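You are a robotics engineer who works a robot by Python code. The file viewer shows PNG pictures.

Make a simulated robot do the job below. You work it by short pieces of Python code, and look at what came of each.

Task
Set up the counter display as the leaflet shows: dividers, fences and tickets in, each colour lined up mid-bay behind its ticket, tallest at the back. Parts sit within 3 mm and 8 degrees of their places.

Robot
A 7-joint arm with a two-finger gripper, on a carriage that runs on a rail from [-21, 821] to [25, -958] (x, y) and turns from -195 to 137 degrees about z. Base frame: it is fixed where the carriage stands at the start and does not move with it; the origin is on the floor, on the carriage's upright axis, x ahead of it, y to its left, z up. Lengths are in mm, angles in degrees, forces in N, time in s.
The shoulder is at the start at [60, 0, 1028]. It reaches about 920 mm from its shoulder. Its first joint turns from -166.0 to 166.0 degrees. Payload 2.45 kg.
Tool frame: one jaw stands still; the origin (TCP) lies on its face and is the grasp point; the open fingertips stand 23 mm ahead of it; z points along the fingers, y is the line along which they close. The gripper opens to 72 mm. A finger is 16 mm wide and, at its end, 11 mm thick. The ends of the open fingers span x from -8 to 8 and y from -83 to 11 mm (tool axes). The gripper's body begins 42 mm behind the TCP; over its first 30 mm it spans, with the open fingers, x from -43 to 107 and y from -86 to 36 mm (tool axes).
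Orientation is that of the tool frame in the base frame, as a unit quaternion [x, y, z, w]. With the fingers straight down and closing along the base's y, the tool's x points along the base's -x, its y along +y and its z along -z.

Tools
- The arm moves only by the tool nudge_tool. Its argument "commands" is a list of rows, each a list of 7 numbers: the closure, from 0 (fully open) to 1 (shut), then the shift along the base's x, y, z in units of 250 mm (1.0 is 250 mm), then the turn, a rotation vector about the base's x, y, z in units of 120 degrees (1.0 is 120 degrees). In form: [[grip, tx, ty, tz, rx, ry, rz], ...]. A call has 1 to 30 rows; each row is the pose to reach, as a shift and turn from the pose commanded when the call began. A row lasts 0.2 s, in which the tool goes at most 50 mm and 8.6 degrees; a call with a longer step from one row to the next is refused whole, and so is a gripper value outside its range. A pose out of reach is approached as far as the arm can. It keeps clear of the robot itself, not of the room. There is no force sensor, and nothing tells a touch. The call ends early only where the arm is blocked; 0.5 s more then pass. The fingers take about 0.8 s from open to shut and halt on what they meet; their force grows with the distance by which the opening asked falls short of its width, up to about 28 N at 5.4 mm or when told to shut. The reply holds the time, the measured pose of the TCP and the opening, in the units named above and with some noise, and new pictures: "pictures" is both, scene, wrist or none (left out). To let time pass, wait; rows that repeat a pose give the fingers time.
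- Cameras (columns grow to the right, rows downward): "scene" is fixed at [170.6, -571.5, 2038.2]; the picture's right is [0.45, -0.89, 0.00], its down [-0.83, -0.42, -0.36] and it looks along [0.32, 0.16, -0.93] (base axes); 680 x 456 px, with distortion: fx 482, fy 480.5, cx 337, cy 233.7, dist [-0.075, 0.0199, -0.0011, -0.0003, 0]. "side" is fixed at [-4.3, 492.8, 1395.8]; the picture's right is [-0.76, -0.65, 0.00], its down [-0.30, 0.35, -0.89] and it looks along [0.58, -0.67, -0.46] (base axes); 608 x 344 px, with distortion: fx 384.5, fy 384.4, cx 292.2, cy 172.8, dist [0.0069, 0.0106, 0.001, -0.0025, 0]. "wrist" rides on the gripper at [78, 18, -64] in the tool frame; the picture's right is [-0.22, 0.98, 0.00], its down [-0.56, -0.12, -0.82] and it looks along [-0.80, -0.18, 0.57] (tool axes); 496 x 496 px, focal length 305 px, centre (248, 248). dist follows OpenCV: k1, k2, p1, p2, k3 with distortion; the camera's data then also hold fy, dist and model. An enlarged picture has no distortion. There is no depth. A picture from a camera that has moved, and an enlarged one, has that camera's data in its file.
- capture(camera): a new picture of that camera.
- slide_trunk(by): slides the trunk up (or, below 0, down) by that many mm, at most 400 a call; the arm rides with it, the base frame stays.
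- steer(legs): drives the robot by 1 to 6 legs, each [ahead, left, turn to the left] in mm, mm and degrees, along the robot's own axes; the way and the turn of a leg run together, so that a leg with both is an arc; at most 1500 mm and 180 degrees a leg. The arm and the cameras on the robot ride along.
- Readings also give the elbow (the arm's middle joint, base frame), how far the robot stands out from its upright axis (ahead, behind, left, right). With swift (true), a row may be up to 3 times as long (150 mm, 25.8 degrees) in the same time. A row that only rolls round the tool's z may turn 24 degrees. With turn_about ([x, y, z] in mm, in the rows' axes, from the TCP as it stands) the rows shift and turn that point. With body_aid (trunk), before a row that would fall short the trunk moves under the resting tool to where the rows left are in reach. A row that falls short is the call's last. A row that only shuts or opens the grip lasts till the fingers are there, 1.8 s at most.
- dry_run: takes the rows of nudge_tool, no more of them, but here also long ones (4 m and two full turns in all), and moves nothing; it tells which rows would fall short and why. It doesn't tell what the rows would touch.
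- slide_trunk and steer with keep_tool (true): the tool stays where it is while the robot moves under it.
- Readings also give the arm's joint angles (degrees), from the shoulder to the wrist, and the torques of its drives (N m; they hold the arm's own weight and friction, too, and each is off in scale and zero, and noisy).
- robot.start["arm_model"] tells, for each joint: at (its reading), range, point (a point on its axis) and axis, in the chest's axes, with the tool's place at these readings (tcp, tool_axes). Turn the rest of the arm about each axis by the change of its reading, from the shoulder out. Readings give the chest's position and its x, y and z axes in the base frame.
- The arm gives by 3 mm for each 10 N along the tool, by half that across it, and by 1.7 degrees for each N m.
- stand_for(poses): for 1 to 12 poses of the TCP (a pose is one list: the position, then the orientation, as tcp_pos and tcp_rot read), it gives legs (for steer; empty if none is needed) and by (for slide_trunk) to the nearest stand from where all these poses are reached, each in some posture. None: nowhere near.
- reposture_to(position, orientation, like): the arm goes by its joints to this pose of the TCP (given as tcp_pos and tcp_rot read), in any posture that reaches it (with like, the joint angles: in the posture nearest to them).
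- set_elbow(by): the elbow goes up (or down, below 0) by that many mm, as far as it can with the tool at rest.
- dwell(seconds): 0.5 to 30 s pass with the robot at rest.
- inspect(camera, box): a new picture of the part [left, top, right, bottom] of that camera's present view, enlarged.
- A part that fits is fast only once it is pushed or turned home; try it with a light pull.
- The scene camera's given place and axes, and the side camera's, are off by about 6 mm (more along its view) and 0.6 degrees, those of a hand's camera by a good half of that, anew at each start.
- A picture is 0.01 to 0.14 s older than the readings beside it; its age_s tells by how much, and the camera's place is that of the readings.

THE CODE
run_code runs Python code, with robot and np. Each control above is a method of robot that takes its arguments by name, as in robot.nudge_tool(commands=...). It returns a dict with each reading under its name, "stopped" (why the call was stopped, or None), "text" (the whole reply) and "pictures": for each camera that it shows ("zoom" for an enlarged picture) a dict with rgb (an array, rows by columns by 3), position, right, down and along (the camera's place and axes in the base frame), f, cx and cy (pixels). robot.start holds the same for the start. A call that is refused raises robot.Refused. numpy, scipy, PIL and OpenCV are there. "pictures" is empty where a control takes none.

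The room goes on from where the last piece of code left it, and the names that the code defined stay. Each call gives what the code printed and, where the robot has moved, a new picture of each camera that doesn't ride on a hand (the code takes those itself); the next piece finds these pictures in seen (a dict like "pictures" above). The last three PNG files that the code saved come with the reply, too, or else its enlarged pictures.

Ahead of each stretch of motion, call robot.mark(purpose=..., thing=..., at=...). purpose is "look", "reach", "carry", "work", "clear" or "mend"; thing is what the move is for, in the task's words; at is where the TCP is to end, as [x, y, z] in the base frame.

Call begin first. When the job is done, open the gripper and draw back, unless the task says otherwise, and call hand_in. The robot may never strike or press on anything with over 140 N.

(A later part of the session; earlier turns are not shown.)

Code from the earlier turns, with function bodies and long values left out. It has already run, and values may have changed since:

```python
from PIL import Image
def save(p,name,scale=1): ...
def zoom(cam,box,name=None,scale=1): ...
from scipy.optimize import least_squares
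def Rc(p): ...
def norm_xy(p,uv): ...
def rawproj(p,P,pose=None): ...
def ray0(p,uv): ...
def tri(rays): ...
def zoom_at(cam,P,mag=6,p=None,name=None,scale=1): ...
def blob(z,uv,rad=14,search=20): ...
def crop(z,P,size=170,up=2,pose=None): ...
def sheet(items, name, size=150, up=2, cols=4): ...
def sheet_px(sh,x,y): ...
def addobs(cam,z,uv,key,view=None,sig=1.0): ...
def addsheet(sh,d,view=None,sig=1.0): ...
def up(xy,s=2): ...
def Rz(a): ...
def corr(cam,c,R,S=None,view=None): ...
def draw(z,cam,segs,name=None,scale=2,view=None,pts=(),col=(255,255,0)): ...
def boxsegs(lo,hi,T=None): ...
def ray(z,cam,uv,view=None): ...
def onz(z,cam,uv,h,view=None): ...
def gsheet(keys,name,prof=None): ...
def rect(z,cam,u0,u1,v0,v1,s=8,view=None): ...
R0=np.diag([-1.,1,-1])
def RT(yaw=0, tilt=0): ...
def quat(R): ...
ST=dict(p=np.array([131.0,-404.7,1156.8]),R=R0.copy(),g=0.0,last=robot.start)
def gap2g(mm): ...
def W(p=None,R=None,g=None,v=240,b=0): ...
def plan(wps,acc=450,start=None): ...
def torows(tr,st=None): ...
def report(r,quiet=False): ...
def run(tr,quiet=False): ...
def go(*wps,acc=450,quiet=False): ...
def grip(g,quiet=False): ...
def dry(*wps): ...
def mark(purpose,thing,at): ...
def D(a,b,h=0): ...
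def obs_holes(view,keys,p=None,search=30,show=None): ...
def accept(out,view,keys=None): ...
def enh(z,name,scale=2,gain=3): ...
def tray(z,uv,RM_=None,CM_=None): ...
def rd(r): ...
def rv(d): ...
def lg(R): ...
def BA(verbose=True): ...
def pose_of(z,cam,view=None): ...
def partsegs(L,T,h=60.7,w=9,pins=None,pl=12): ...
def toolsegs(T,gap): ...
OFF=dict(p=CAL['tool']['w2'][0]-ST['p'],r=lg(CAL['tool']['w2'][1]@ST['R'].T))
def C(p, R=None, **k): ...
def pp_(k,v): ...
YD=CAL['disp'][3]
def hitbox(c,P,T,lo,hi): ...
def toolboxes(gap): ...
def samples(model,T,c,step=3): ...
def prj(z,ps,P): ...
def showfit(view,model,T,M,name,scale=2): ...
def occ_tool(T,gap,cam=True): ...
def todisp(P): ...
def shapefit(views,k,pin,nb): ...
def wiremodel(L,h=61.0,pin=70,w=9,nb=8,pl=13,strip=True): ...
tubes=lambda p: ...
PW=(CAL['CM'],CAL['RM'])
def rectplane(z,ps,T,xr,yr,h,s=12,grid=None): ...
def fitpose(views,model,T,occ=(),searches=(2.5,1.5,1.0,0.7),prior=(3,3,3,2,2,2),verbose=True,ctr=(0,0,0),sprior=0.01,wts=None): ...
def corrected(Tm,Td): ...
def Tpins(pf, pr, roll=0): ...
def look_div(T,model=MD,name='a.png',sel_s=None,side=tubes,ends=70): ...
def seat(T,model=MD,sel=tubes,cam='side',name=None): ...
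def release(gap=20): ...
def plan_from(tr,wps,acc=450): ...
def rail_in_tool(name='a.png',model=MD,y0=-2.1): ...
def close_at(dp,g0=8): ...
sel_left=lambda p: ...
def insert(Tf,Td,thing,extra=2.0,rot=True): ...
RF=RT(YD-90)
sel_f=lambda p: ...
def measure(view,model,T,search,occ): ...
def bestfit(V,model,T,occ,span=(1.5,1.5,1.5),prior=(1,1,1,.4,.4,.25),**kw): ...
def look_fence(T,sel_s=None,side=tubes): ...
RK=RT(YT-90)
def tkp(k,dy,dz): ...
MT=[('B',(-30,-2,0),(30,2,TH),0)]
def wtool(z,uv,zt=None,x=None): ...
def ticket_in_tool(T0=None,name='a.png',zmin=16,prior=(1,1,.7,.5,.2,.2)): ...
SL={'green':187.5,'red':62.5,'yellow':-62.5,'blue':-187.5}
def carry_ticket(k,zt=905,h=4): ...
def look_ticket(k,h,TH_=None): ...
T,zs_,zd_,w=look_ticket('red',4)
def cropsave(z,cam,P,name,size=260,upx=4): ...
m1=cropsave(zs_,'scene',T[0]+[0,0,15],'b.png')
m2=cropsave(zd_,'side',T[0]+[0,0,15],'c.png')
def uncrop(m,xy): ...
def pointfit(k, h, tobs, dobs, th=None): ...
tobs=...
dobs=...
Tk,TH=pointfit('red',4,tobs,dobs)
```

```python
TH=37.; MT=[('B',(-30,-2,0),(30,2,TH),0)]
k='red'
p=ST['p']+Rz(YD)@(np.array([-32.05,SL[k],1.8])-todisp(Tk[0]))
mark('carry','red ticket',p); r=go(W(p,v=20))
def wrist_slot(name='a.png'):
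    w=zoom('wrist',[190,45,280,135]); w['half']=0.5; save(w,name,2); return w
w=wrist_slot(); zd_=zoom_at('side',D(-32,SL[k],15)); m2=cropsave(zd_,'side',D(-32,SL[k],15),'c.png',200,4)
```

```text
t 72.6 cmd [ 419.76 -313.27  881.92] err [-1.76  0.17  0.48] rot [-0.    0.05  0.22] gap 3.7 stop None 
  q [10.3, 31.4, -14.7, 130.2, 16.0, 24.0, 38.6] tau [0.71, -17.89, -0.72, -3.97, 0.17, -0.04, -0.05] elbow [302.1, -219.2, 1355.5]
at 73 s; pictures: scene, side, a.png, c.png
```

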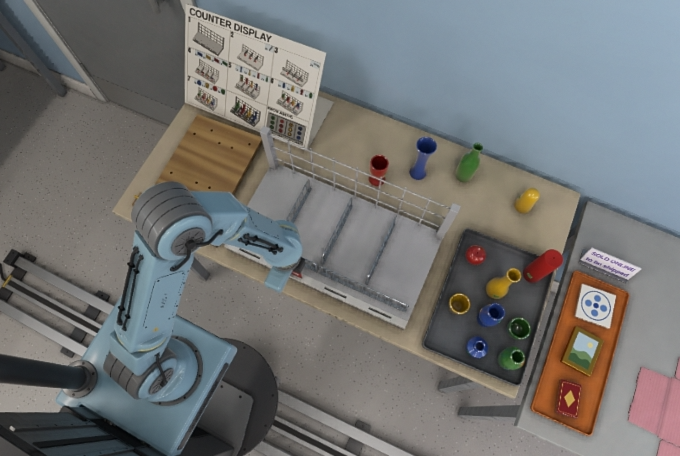

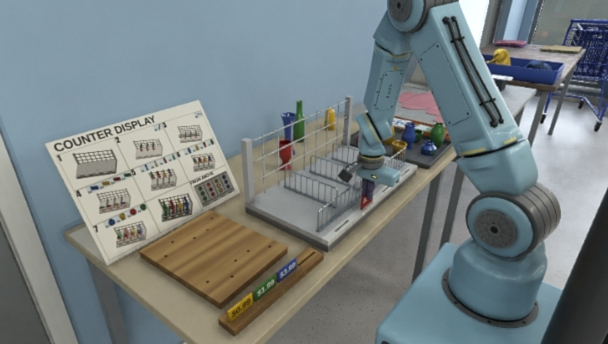

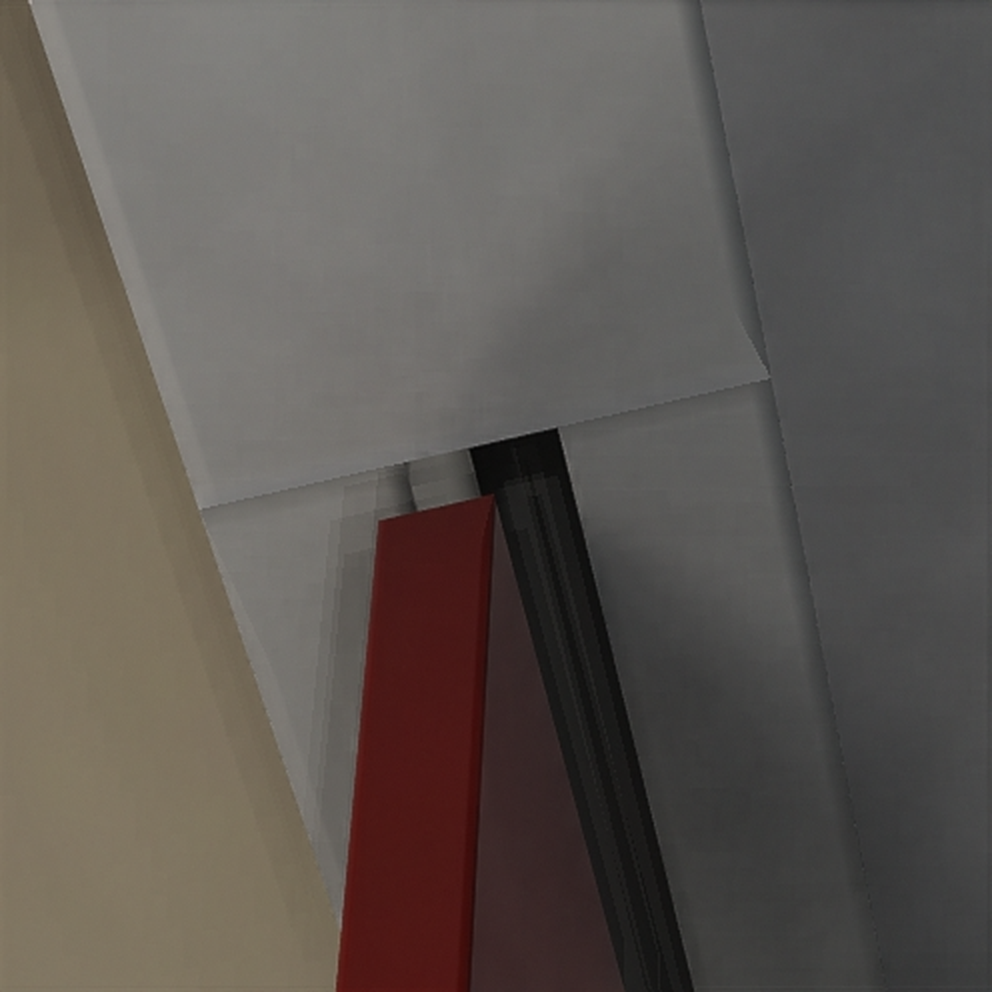

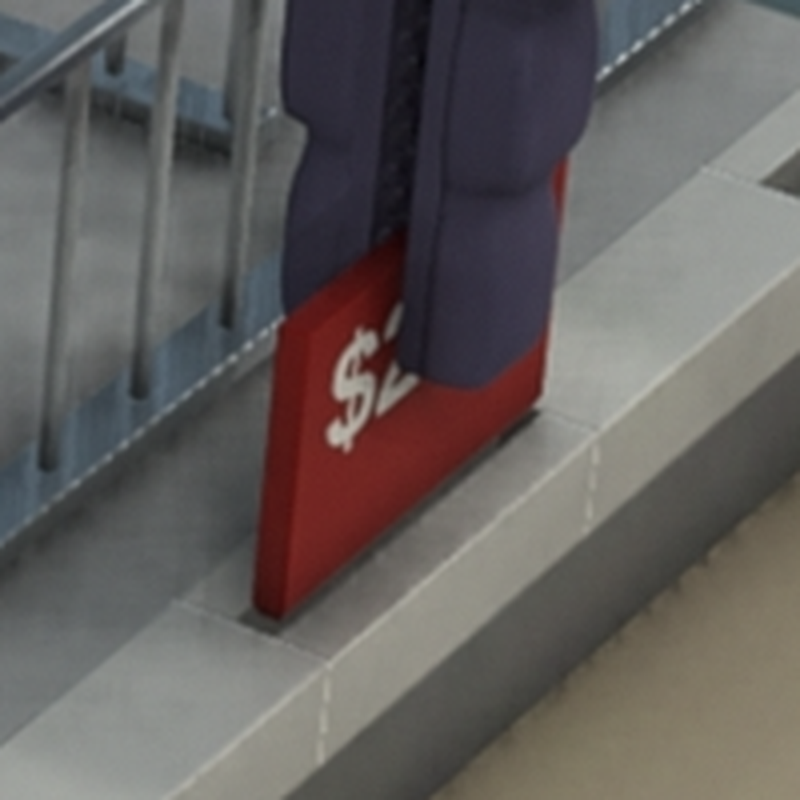

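```python
tobs=[(zd_,'side',uncrop(m2,xy),c) for xy,c in[((280,322),(-1,1,1)),((305,333),(-1,-1,1)),((252,605),(-1,1,0)),((282,620),(-1,-1,0)),((545,400),(1,-1,0))]]
tobs+=[(w,'wrist',up(xy),c) for xy,c in[((379,521),(-1,-1,0)),((495,494),(-1,1,0))]]
dobs=[(w,up(xy),c) for xy,c in[((404,463),(-34.7,30.95)),((557,428),(-29.4,30.95)),((201,510),(-42,30.95)),((770,378),(-22,30.95))]]
Tk,_=pointfit('red',2,tobs,dobs,th=37)
for xy in[(379,521),(495,494)]: print('ticket',wtool(w,up(xy),zt=45.8))
for xy in[(404,463),(557,428),(201,510),(770,378)]: print('slot',wtool(w,up(xy),zt=47.7))
```

```text
bottom centre [-33.53  63.2    2.79] rot [-0.1   0.02 -0.01] H 37.0 sd [0.14 0.13 0.19] 
tool-read [-1.4  -0.37  0.38] top in tool [-0.86 -1.14  8.76] maxres 3.0
ticket [29.06 -3.15 45.8 ]
ticket [29.08  0.89 45.8 ]
slot [29.83 -2.14 47.7 ]
slot [29.82  3.18 47.7 ]
slot [29.82 -9.35 47.7 ]
slot [29.85 10.45 47.7 ]
at 73 s; pictures: none, as the robot has not moved
```

```python
p=ST['p']+Rz(YD)@np.array([1.3,-0.45,-1.2])
mark('carry','red ticket',p); r=go(W(p,v=15))
w=wrist_slot(); zd_=zoom_at('side',D(-32,SL[k],15)); m2=cropsave(zd_,'side',D(-32,SL[k],15),'c.png',200,4)
```

```text
t 73.2 cmd [ 421.08 -313.69  880.72] err [-1.08  0.09  0.38] rot [-0.    0.21  0.06] gap 3.7 stop None 
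  q [10.4, 31.8, -14.6, 129.8, 16.0, 24.0, 38.6] tau [0.56, -18.25, -1.28, -3.96, 0.17, 0.07, -0.13] elbow [302.2, -222.6, 1354.0]
at 73 s; pictures: scene, side, a.png, c.png
```

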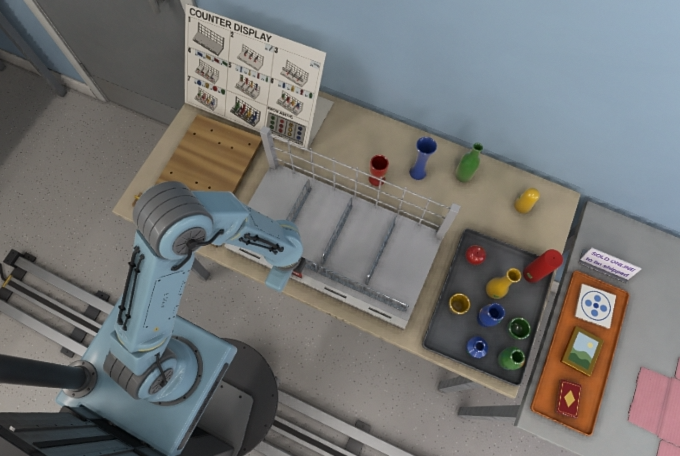

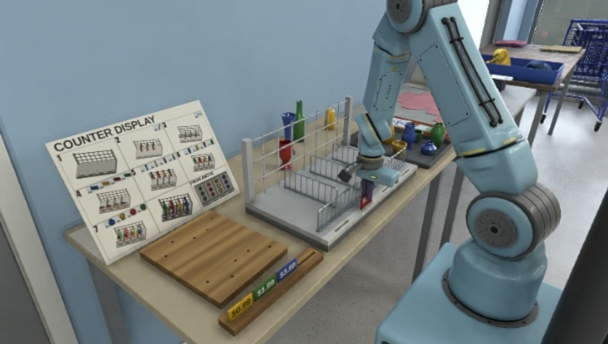

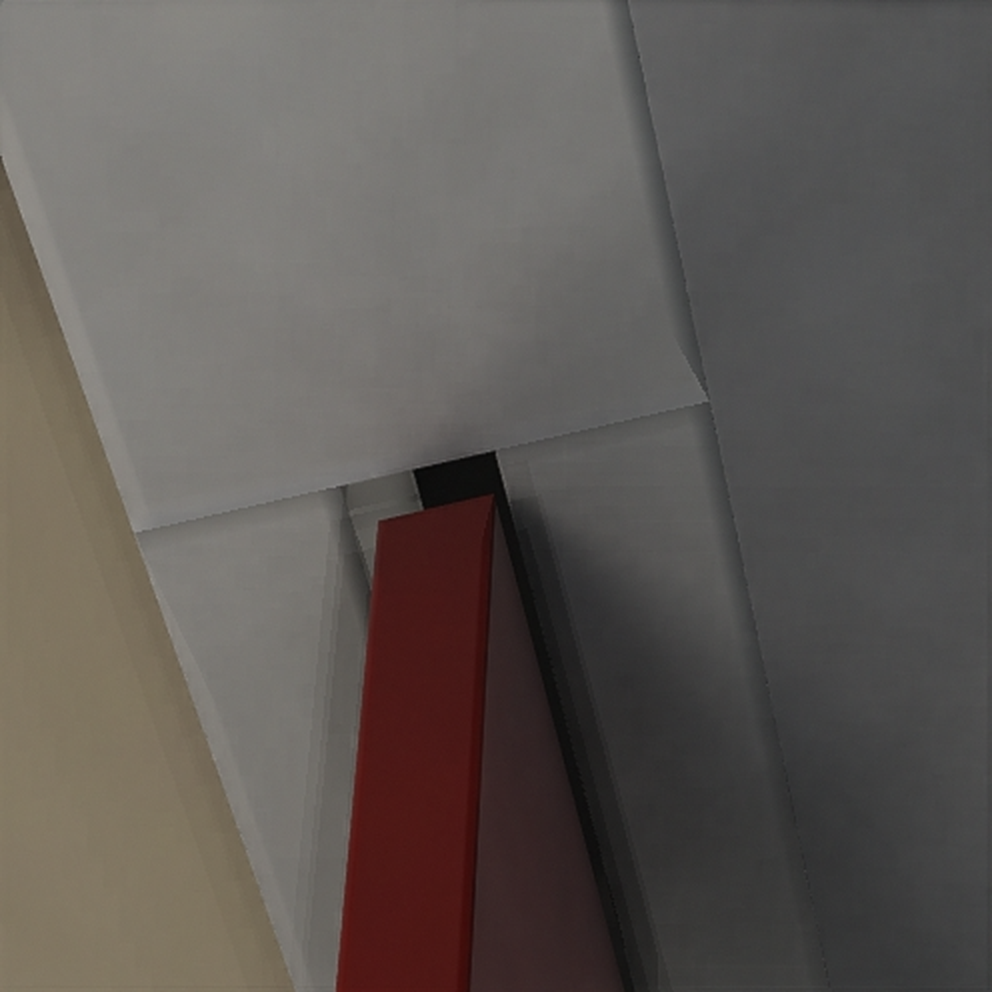

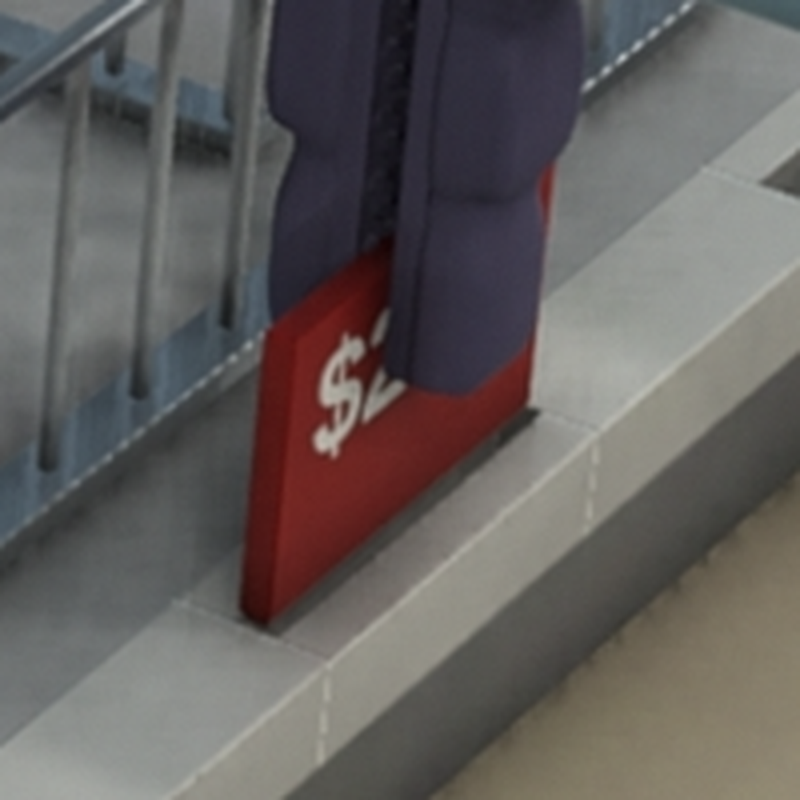

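```python
for xy in[(341,486),(496,451),(135,533),(709,402)]: print('slot',wtool(w,up(xy),zt=47.1))
p=ST['p']+Rz(YD)@np.array([-0.1,-0.1,-14.5])
mark('work','red ticket',p); r=go(W(p,v=18))
w=wrist_slot(); zd_=zoom_at('side',D(-32,SL[k],15)); m2=cropsave(zd_,'side',D(-32,SL[k],15),'c.png',200,4)
```

```text
slot [29.84 -4.32 47.1 ]
slot [29.82  1.08 47.1 ]
slot [ 29.85 -11.66  47.1 ]
slot [29.82  8.37 47.1 ]
t 74.6 cmd [ 420.98 -313.79  866.22] err [-1.08  1.09  0.98] rot [0.16 0.21 0.06] gap 3.7 stop None 
  q [11.7, 33.6, -13.0, 130.1, 17.9, 21.4, 38.2] tau [0.55, -17.64, -0.57, -3.76, -0.01, 0.01, -0.1] elbow [312.4, -227.2, 1344.1]
at 75 s; pictures: scene, side, a.png, c.png
```

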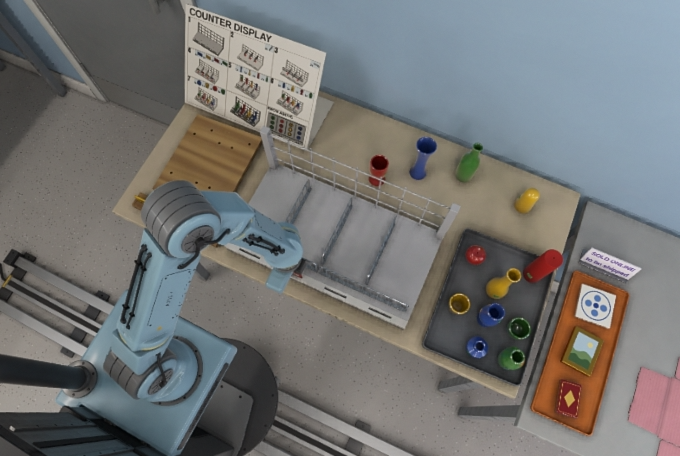

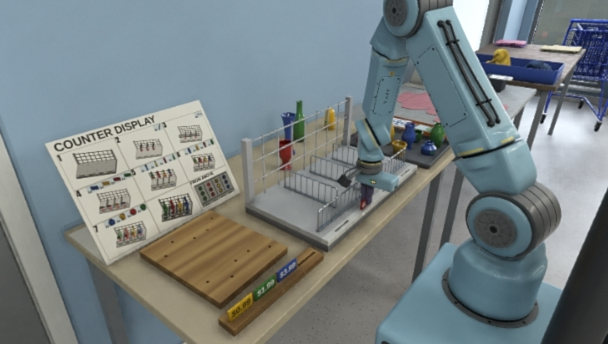

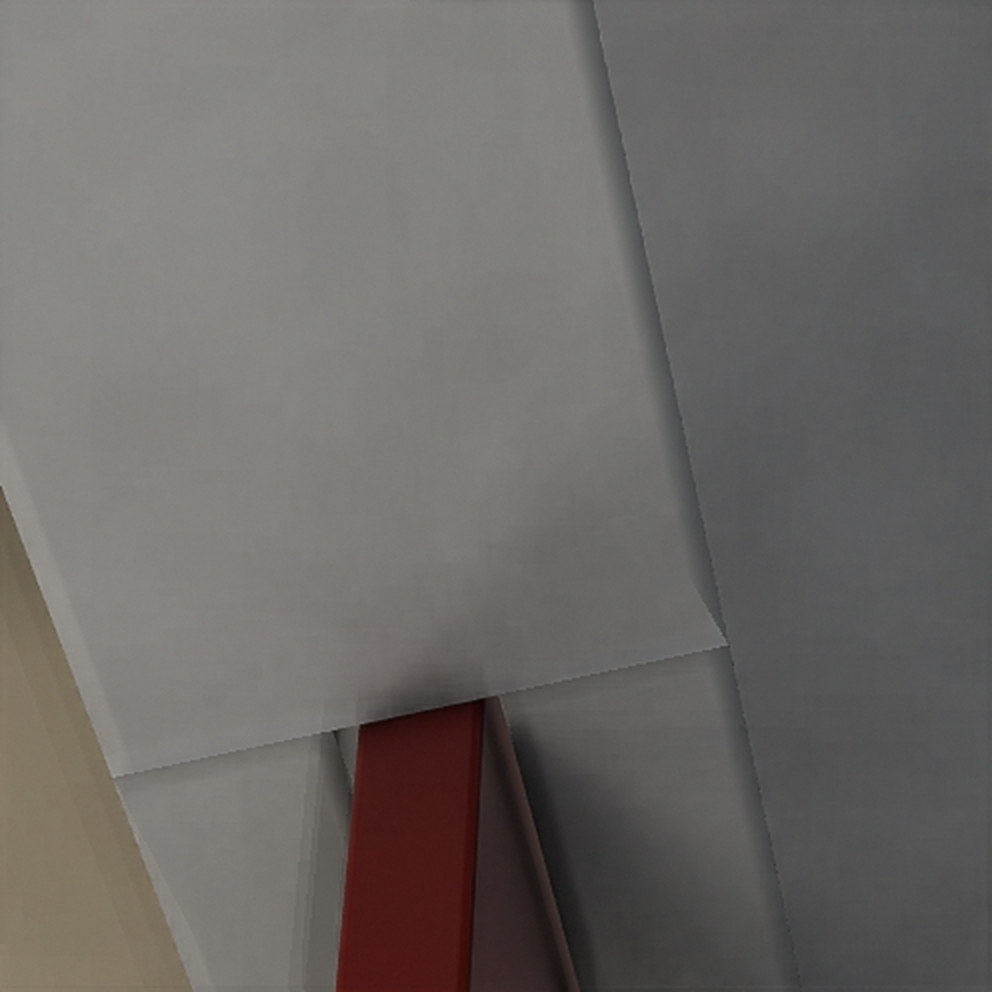

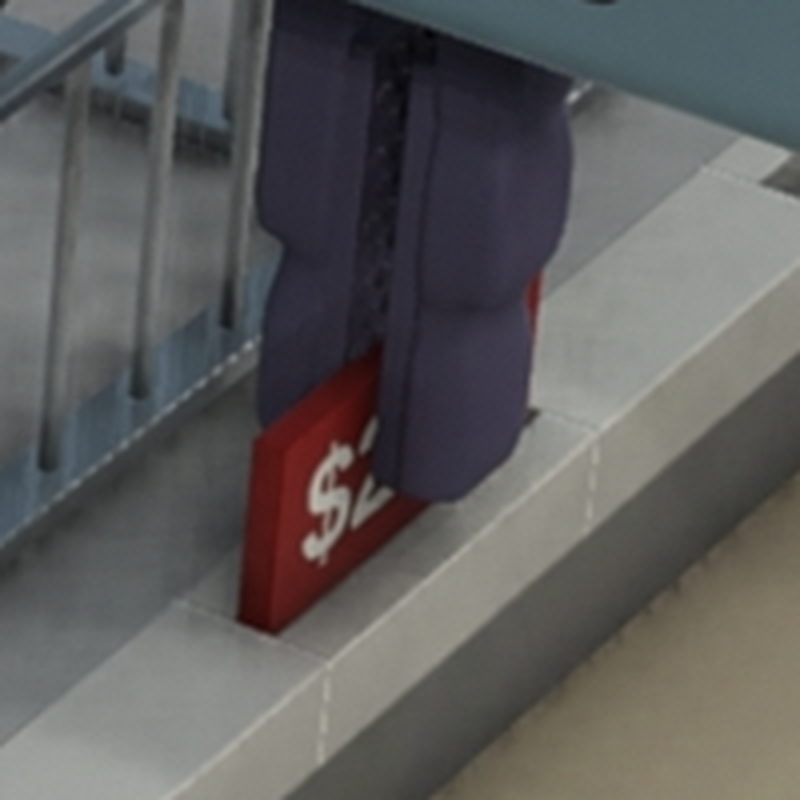

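```python
def deck_z(a,b):
    f=lambda zt:np.linalg.norm(wtool(w,up(a),zt=zt)-wtool(w,up(b),zt=zt))-20.03
    from scipy.optimize import brentq
    zt=brentq(f,10,70); return zt,wtool(w,up(a),zt=zt),wtool(w,up(b),zt=zt)
print(deck_z((113,777),(729,645)))
def ticket_top(k,name='c.png'):
    zd_=zoom_at('side',D(-32,SL[k],15)); T=(D(-32.05,SL[k],-13),Rz(YD-90))
    V=[(zd_,pose_of(zd_,'side'),lambda p:p[:,2]>16)]
    occ=occ_tool(rd(ST['last']),ST['last']['finger_gap'])
    Tf,Ms=bestfit(V,MT,T,occ,prior=(.3,.3,3,.3,.2,.2),span=(.2,.2,1.5)); print(k,'bottom',todisp(Tf[0]),lg(T[1].T@Tf[1]))
    if name: showfit(V[0],MT,Tf,Ms[0],name)
ticket_top('red',None)
p=ST['p']+[0,0,-3.0]
mark('work','red ticket',p); r=go(W(p,v=15)); ticket_top('red')
```

```text
(33.08676516896652, array([ 29.34, -11.28,  33.09]), array([29.3 ,  8.75, 33.09]))
score 344 [28]
red bottom [-31.39  62.32 -13.39] [-0.02  0.   -0.01]
t 75.2 cmd [ 420.98 -313.79  863.22] err [-0.98  0.99  3.88] rot [0.24 0.13 0.06] gap 3.7 stop None 
  q [11.8, 33.7, -12.8, 130.0, 18.0, 21.4, 38.1] tau [0.93, -14.65, -0.44, -3.16, 0.13, -0.06, -0.09] elbow [311.9, -228.9, 1345.0]
score 344 [28]
red bottom [-31.57  62.72 -13.15] [-0.01  0.   -0.01]
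at 75 s; pictures: scene, side, c.png
```

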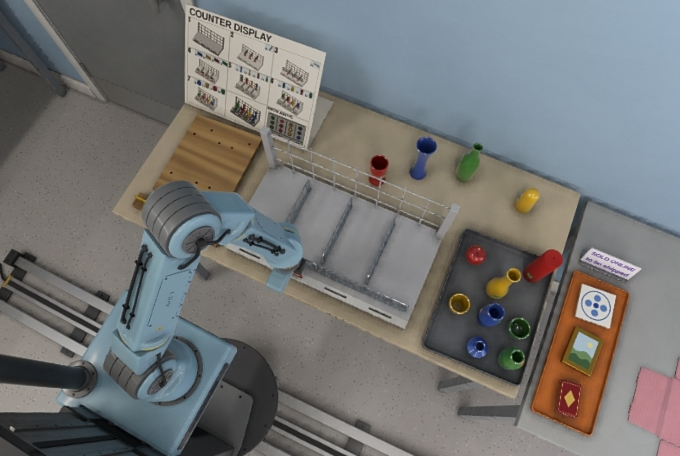

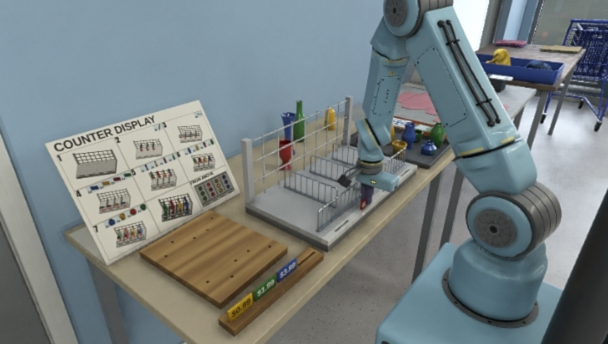

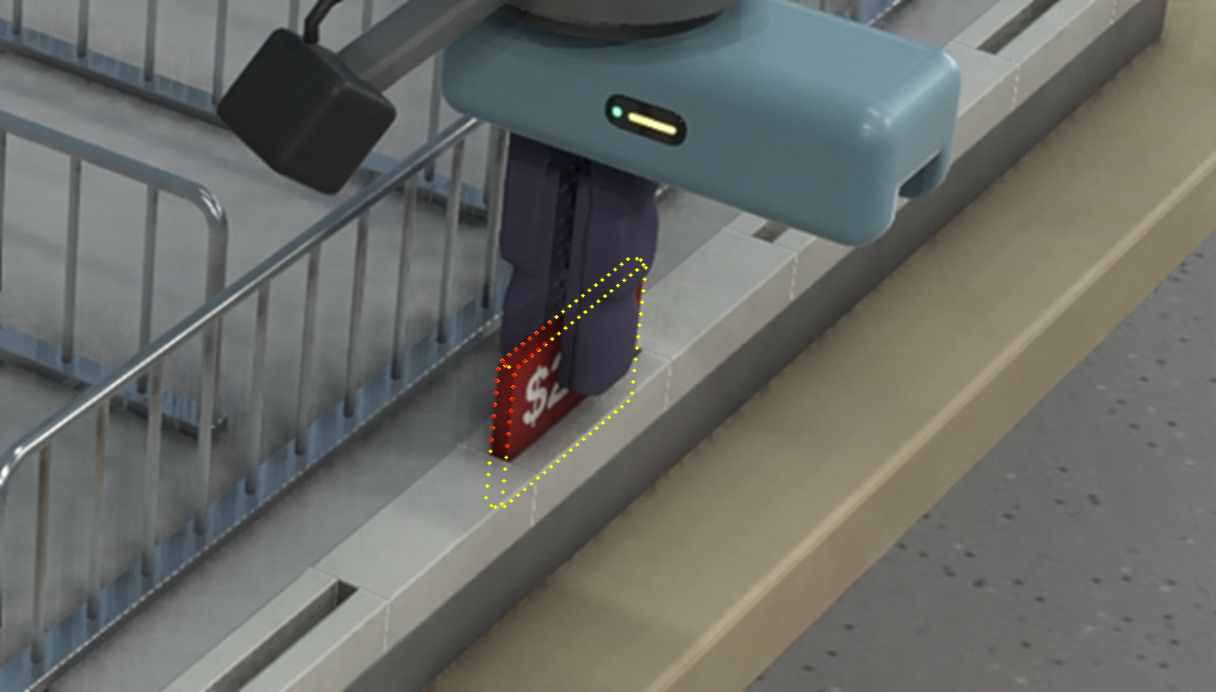

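```python
def leave_ticket(k,unload=2.5):
    mark('clear',k+' ticket',ST['p']+[2,0,45])
    p=ST['p']+[0,0,unload]; return run([(p,ST['R'].copy(),1.0),(p,ST['R'].copy(),gap2g(16))],quiet=True)
def reach_ticket(k):
    OFF['p']=np.array([-1.9,-1.0,-0.3]); OFF['r']=np.array([0.05,0.1,0.1])
    p0=ST['p'].copy(); mark('reach',k+' ticket',tkp(k,2,0))
    r=go(W(p0+[2,0,10],v=50,b=4),W(p0+[2,0,42],b=18),C(tkp(k,7,58),RK,g=gap2g(18),b=20),C(tkp(k,6,4),v=110,b=2),C(tkp(k,4.0,0),g=gap2g(13),v=30))
    return ticket_in_tool((np.array([0,-3.2,8.3+TH]),R0.copy()),zmin=13,prior=(1,1.5,.7,.5,.2,.2))
leave_ticket('red'); Tw=reach_ticket('blue'); ticket_top('red')
```

```text
t 79.3 cmd [420.59  16.12 850.3 ] err [-0.89 -0.22  0.5 ] rot [-0.03  0.02 -0.01] gap 13.0 stop None 
  q [-40.2, 37.4, -16.1, 127.1, 25.1, 22.0, 82.2] tau [0.92, -20.76, -1.22, -3.33, 0.12, 0.04, -0.02] elbow [280.9, 0.5, 1330.0]
score 581 [41]
ticket top centre in tool [-1.25 -3.44 10.13] rot [0.07 0.01 0.07]
score 1027 [46]
red bottom [-31.39  62.71 -13.39] [-0.02  0.02  0.27]
at 79 s; pictures: scene, side, a.png, c.png
```

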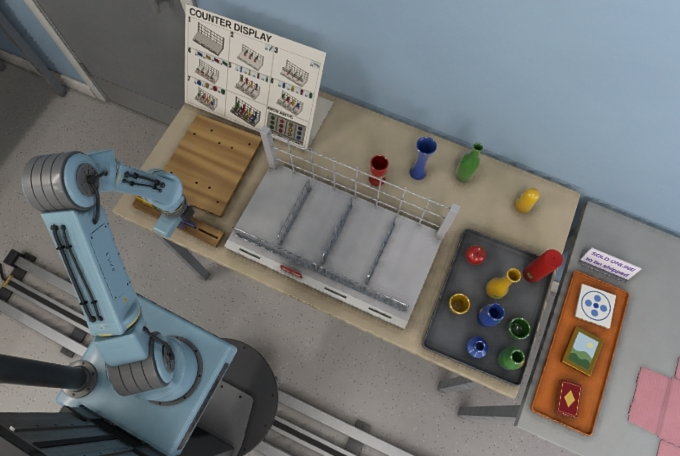

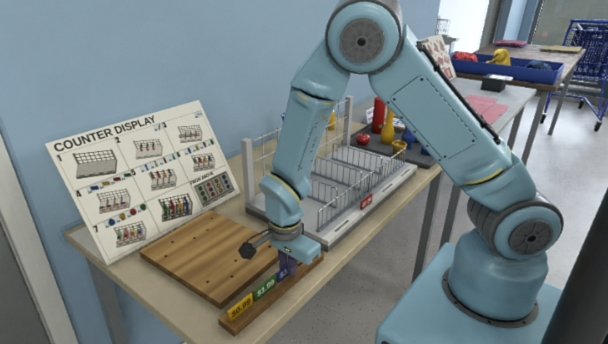

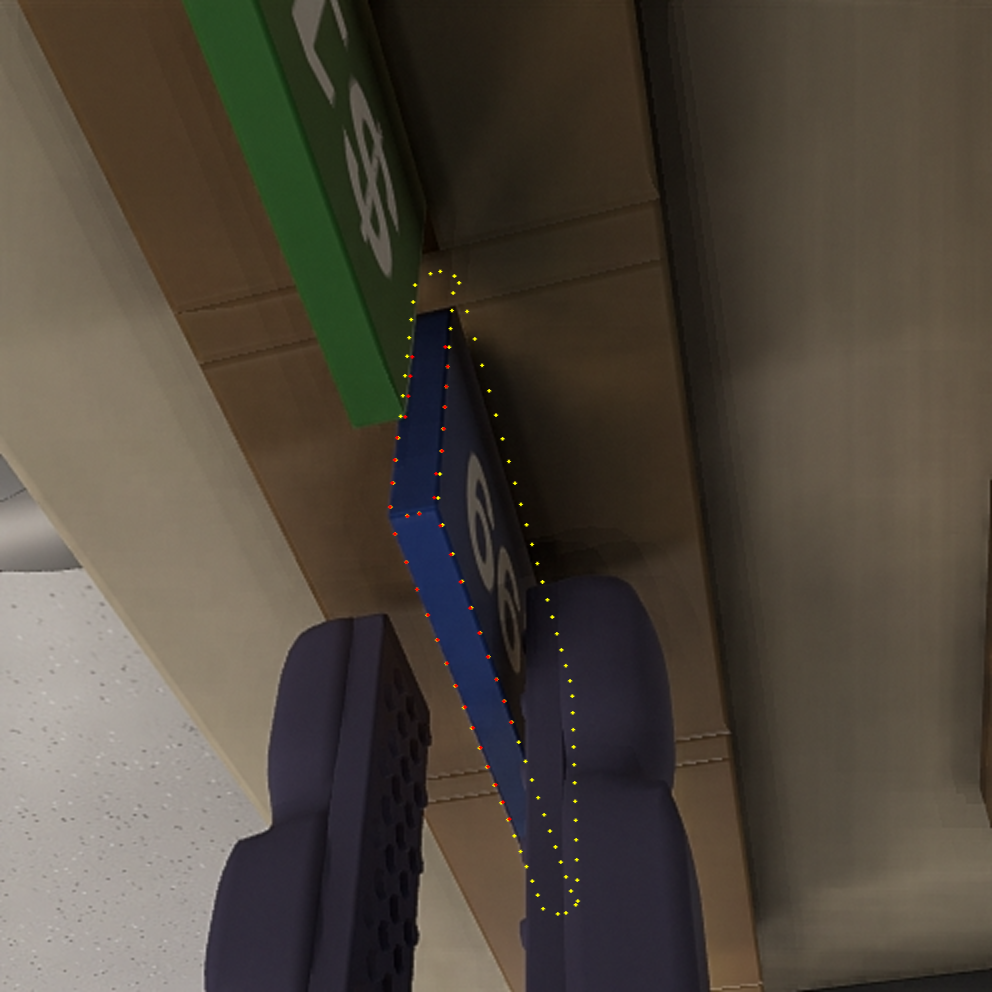

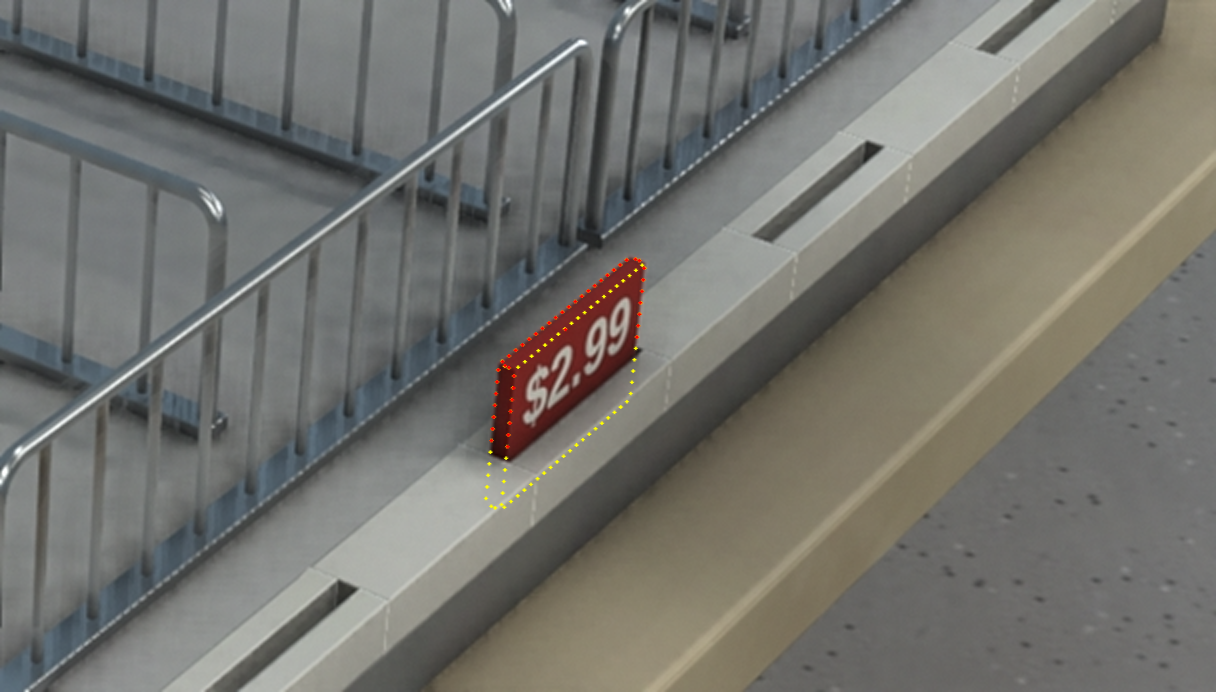

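```python
r=close_at(np.array([-1.5,-0.2,0]),g0=9)
OFF['p']=np.array([-1.7,-0.7,0.0]); OFF['r']=np.array([0.0,0.05,0.0])
def carry_ticket(k,zt=922,h=3):
    tgt=D(-32.05+1.2,SL[k]+0.3,45.8+h); mark('carry',k+' ticket',tgt); p0=ST['p'].copy()
    return go(W(p0+[0,0,15],v=50),W([p0[0],p0[1],zt],b=18),C(D(-33,SL[k]+3,zt-834),RF,b=16),C(tgt+[0,0,8],RF,v=90,b=2),C(tgt,RF,v=30))
k='blue'; r=carry_ticket(k)
def look_slot(k):
    global w,w_,zd_,m2
    w=wrist_slot(); w_=zoom('wrist',[150,40,310,200]); w_['half']=0.5; save(w_,'b.png',2)
    zd_=zoom_at('side',D(-32,SL[k],15)); m2=cropsave(zd_,'side',D(-32,SL[k],15),'c.png',200,4)
look_slot(k)
```

```text
t 79.9 cmd [419.09  15.92 850.3 ] err [0.11 0.28 0.5 ] rot [-0.03  0.02 -0.01] gap 3.9 stop None 
  q [-40.3, 37.3, -16.0, 127.3, 25.3, 21.9, 82.2] tau [0.55, -20.24, -1.18, -3.4, 0.05, 0.18, -0.1] elbow [279.1, 2.5, 1326.9]
t 84.5 cmd [ 426.61 -563.88  883.02] err [-0.91  1.28 -0.12] rot [ 0.    0.05 -0.26] gap 3.9 stop None 
  q [35.4, 44.7, -18.0, 98.9, 7.8, 46.1, 12.7] tau [0.94, -25.49, -2.03, -5.43, 0.13, -0.04, -0.13] elbow [309.3, -356.8, 1289.1]
at 85 s; pictures: scene, side, a.png, b.png, c.png
```

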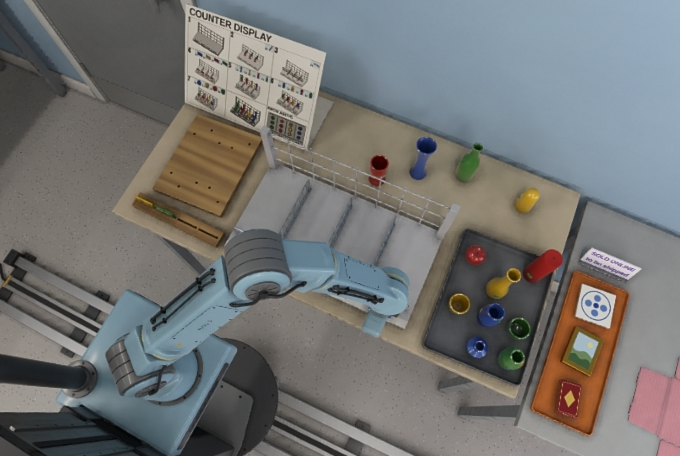

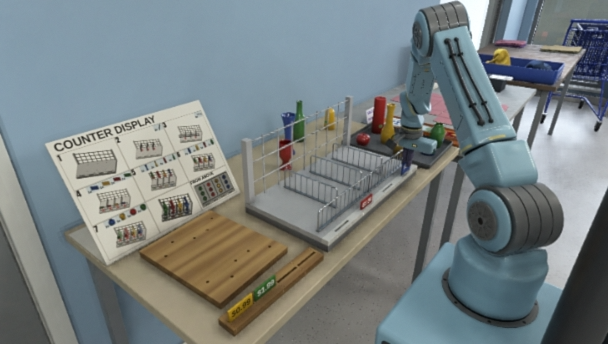

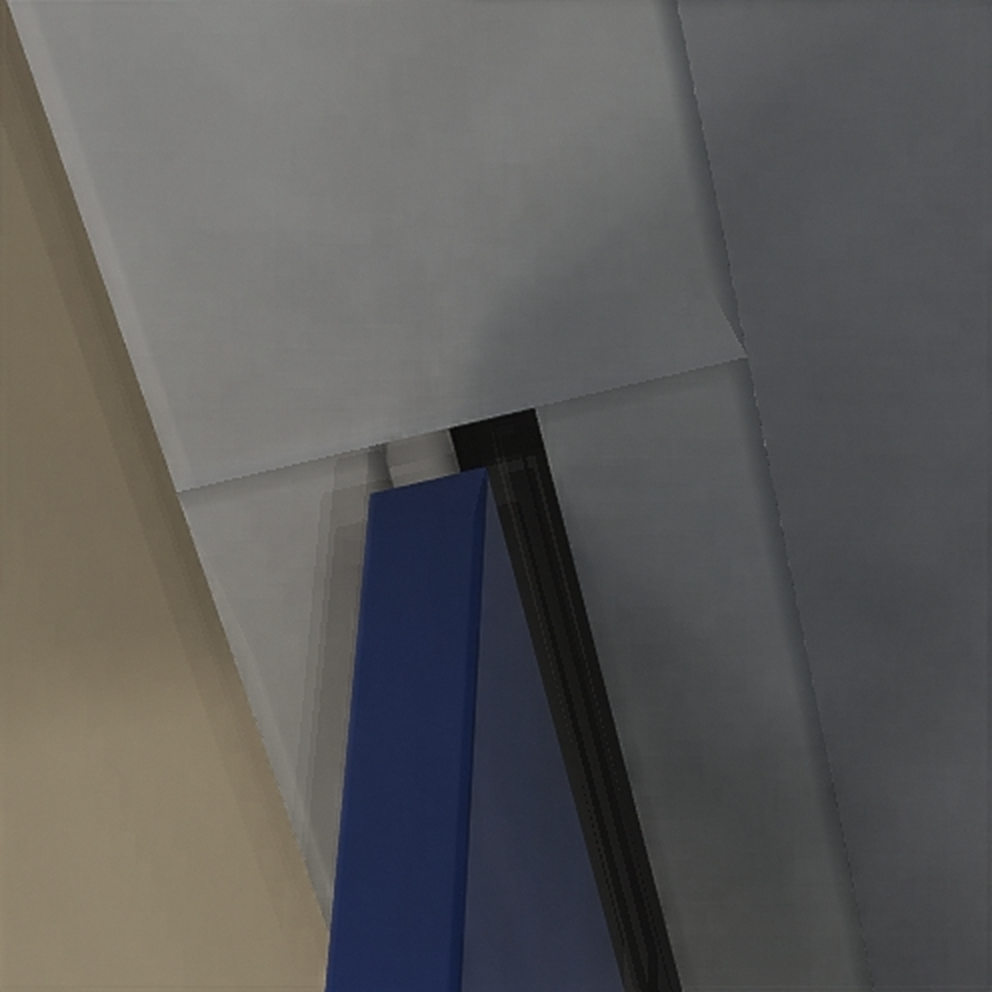

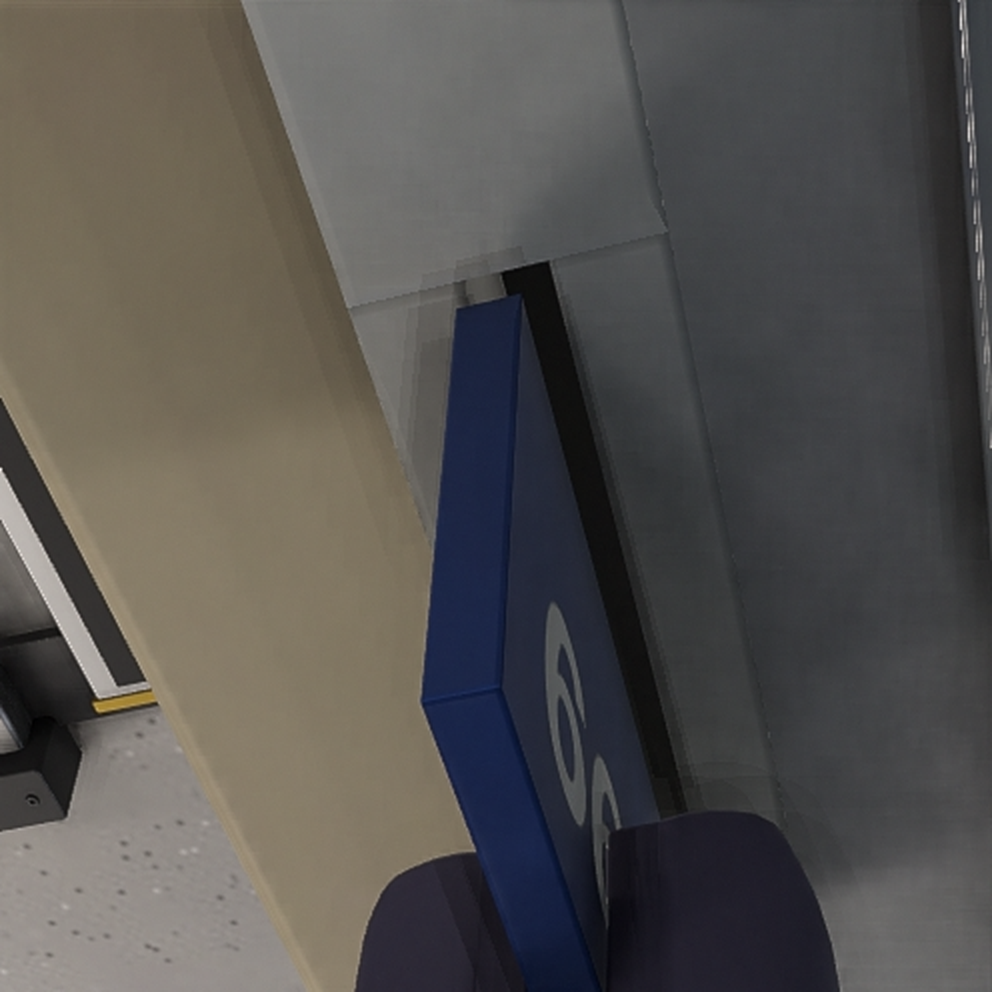

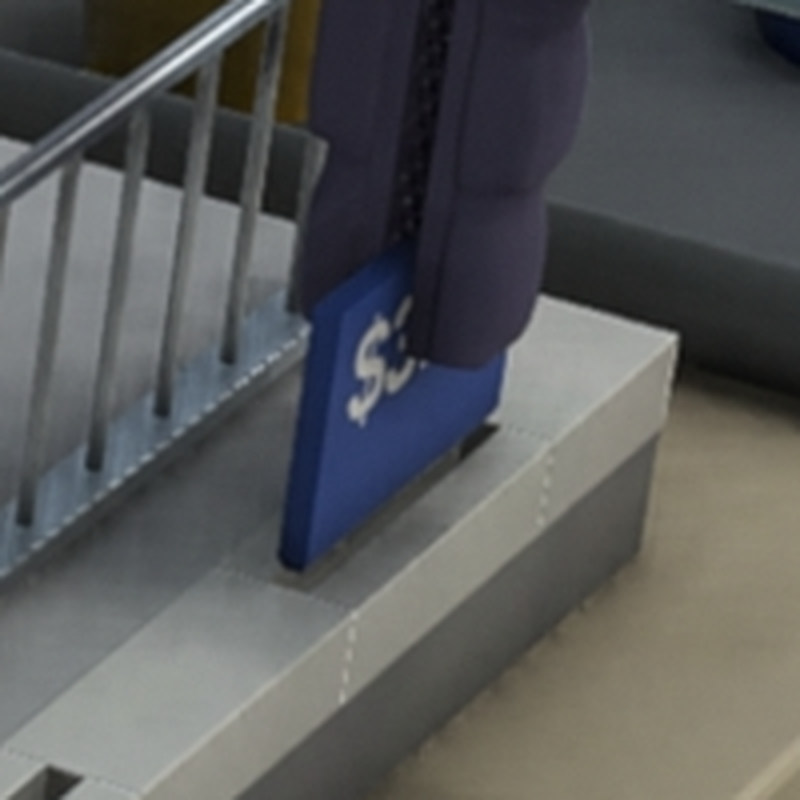

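```python
def slot_offset(k,tb,tt,sl,seam,side):
    tobs=[(zd_,'side',uncrop(m2,xy),c) for xy,c in zip(side,[(-1,1,1),(-1,-1,1),(-1,1,0),(-1,-1,0),(1,-1,0)]) if xy]
    tobs+=[(w,'wrist',up(xy),c) for xy,c in zip(tb,[(-1,-1,0),(-1,1,0)])]+[(w_,'wrist',up(xy),c) for xy,c in zip(tt,[(-1,-1,1),(-1,1,1)])]
    dobs=[(w,up(xy),c) for xy,c in zip(list(sl)+list(seam),[(-34.7,30.95),(-29.4,30.95),(-42.05,30.95),(-22,30.95)])]
    T,_=pointfit(k,3,tobs,dobs,th=37); print('deck z',deck_z(*seam)); print('to go',np.array([-32.05,SL[k],0])-todisp(T[0])); return T
Tk=slot_offset(k,[(370,493),(487,467)],[(422,702),(502,688)],[(383,443),(534,408)],[(177,493),(747,357)],[(311,311),(338,319),(277,560),(303,573),(500,410)])
```

```text
bottom centre [ -32.83 -186.39    3.26] rot [-0.21 -0.27 -0.15] H 36.93 sd [0.19 0.13 0.21] 
tool-read [-1.79 -1.5  -0.09] top in tool [ 0.48 -0.85  8.4 ] maxres 3.5
deck z (49.05839867920931, array([ 29.91, -10.3 ,  49.06]), array([30.03,  9.73, 49.06]))
to go [ 0.78 -1.11 -3.26]
at 85 s; pictures: none, as the robot has not moved
```

```python
p=ST['p']+Rz(YD)@np.array([0.75,-1.0,-2.1])
mark('carry',k+' ticket',p); r=go(W(p,v=15)); look_slot(k)
```

```text
t 85.1 cmd [ 427.38 -564.86  880.92] err [-2.18  0.46 -0.22] rot [ 0.    0.05 -0.26] gap 3.9 stop None 
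  q [35.5, 45.0, -17.9, 98.5, 7.9, 46.1, 12.7] tau [0.46, -24.59, -1.62, -6.4, 0.11, -0.06, -0.15] elbow [313.3, -360.9, 1292.7]
at 85 s; pictures: scene, side, a.png, b.png, c.png
```

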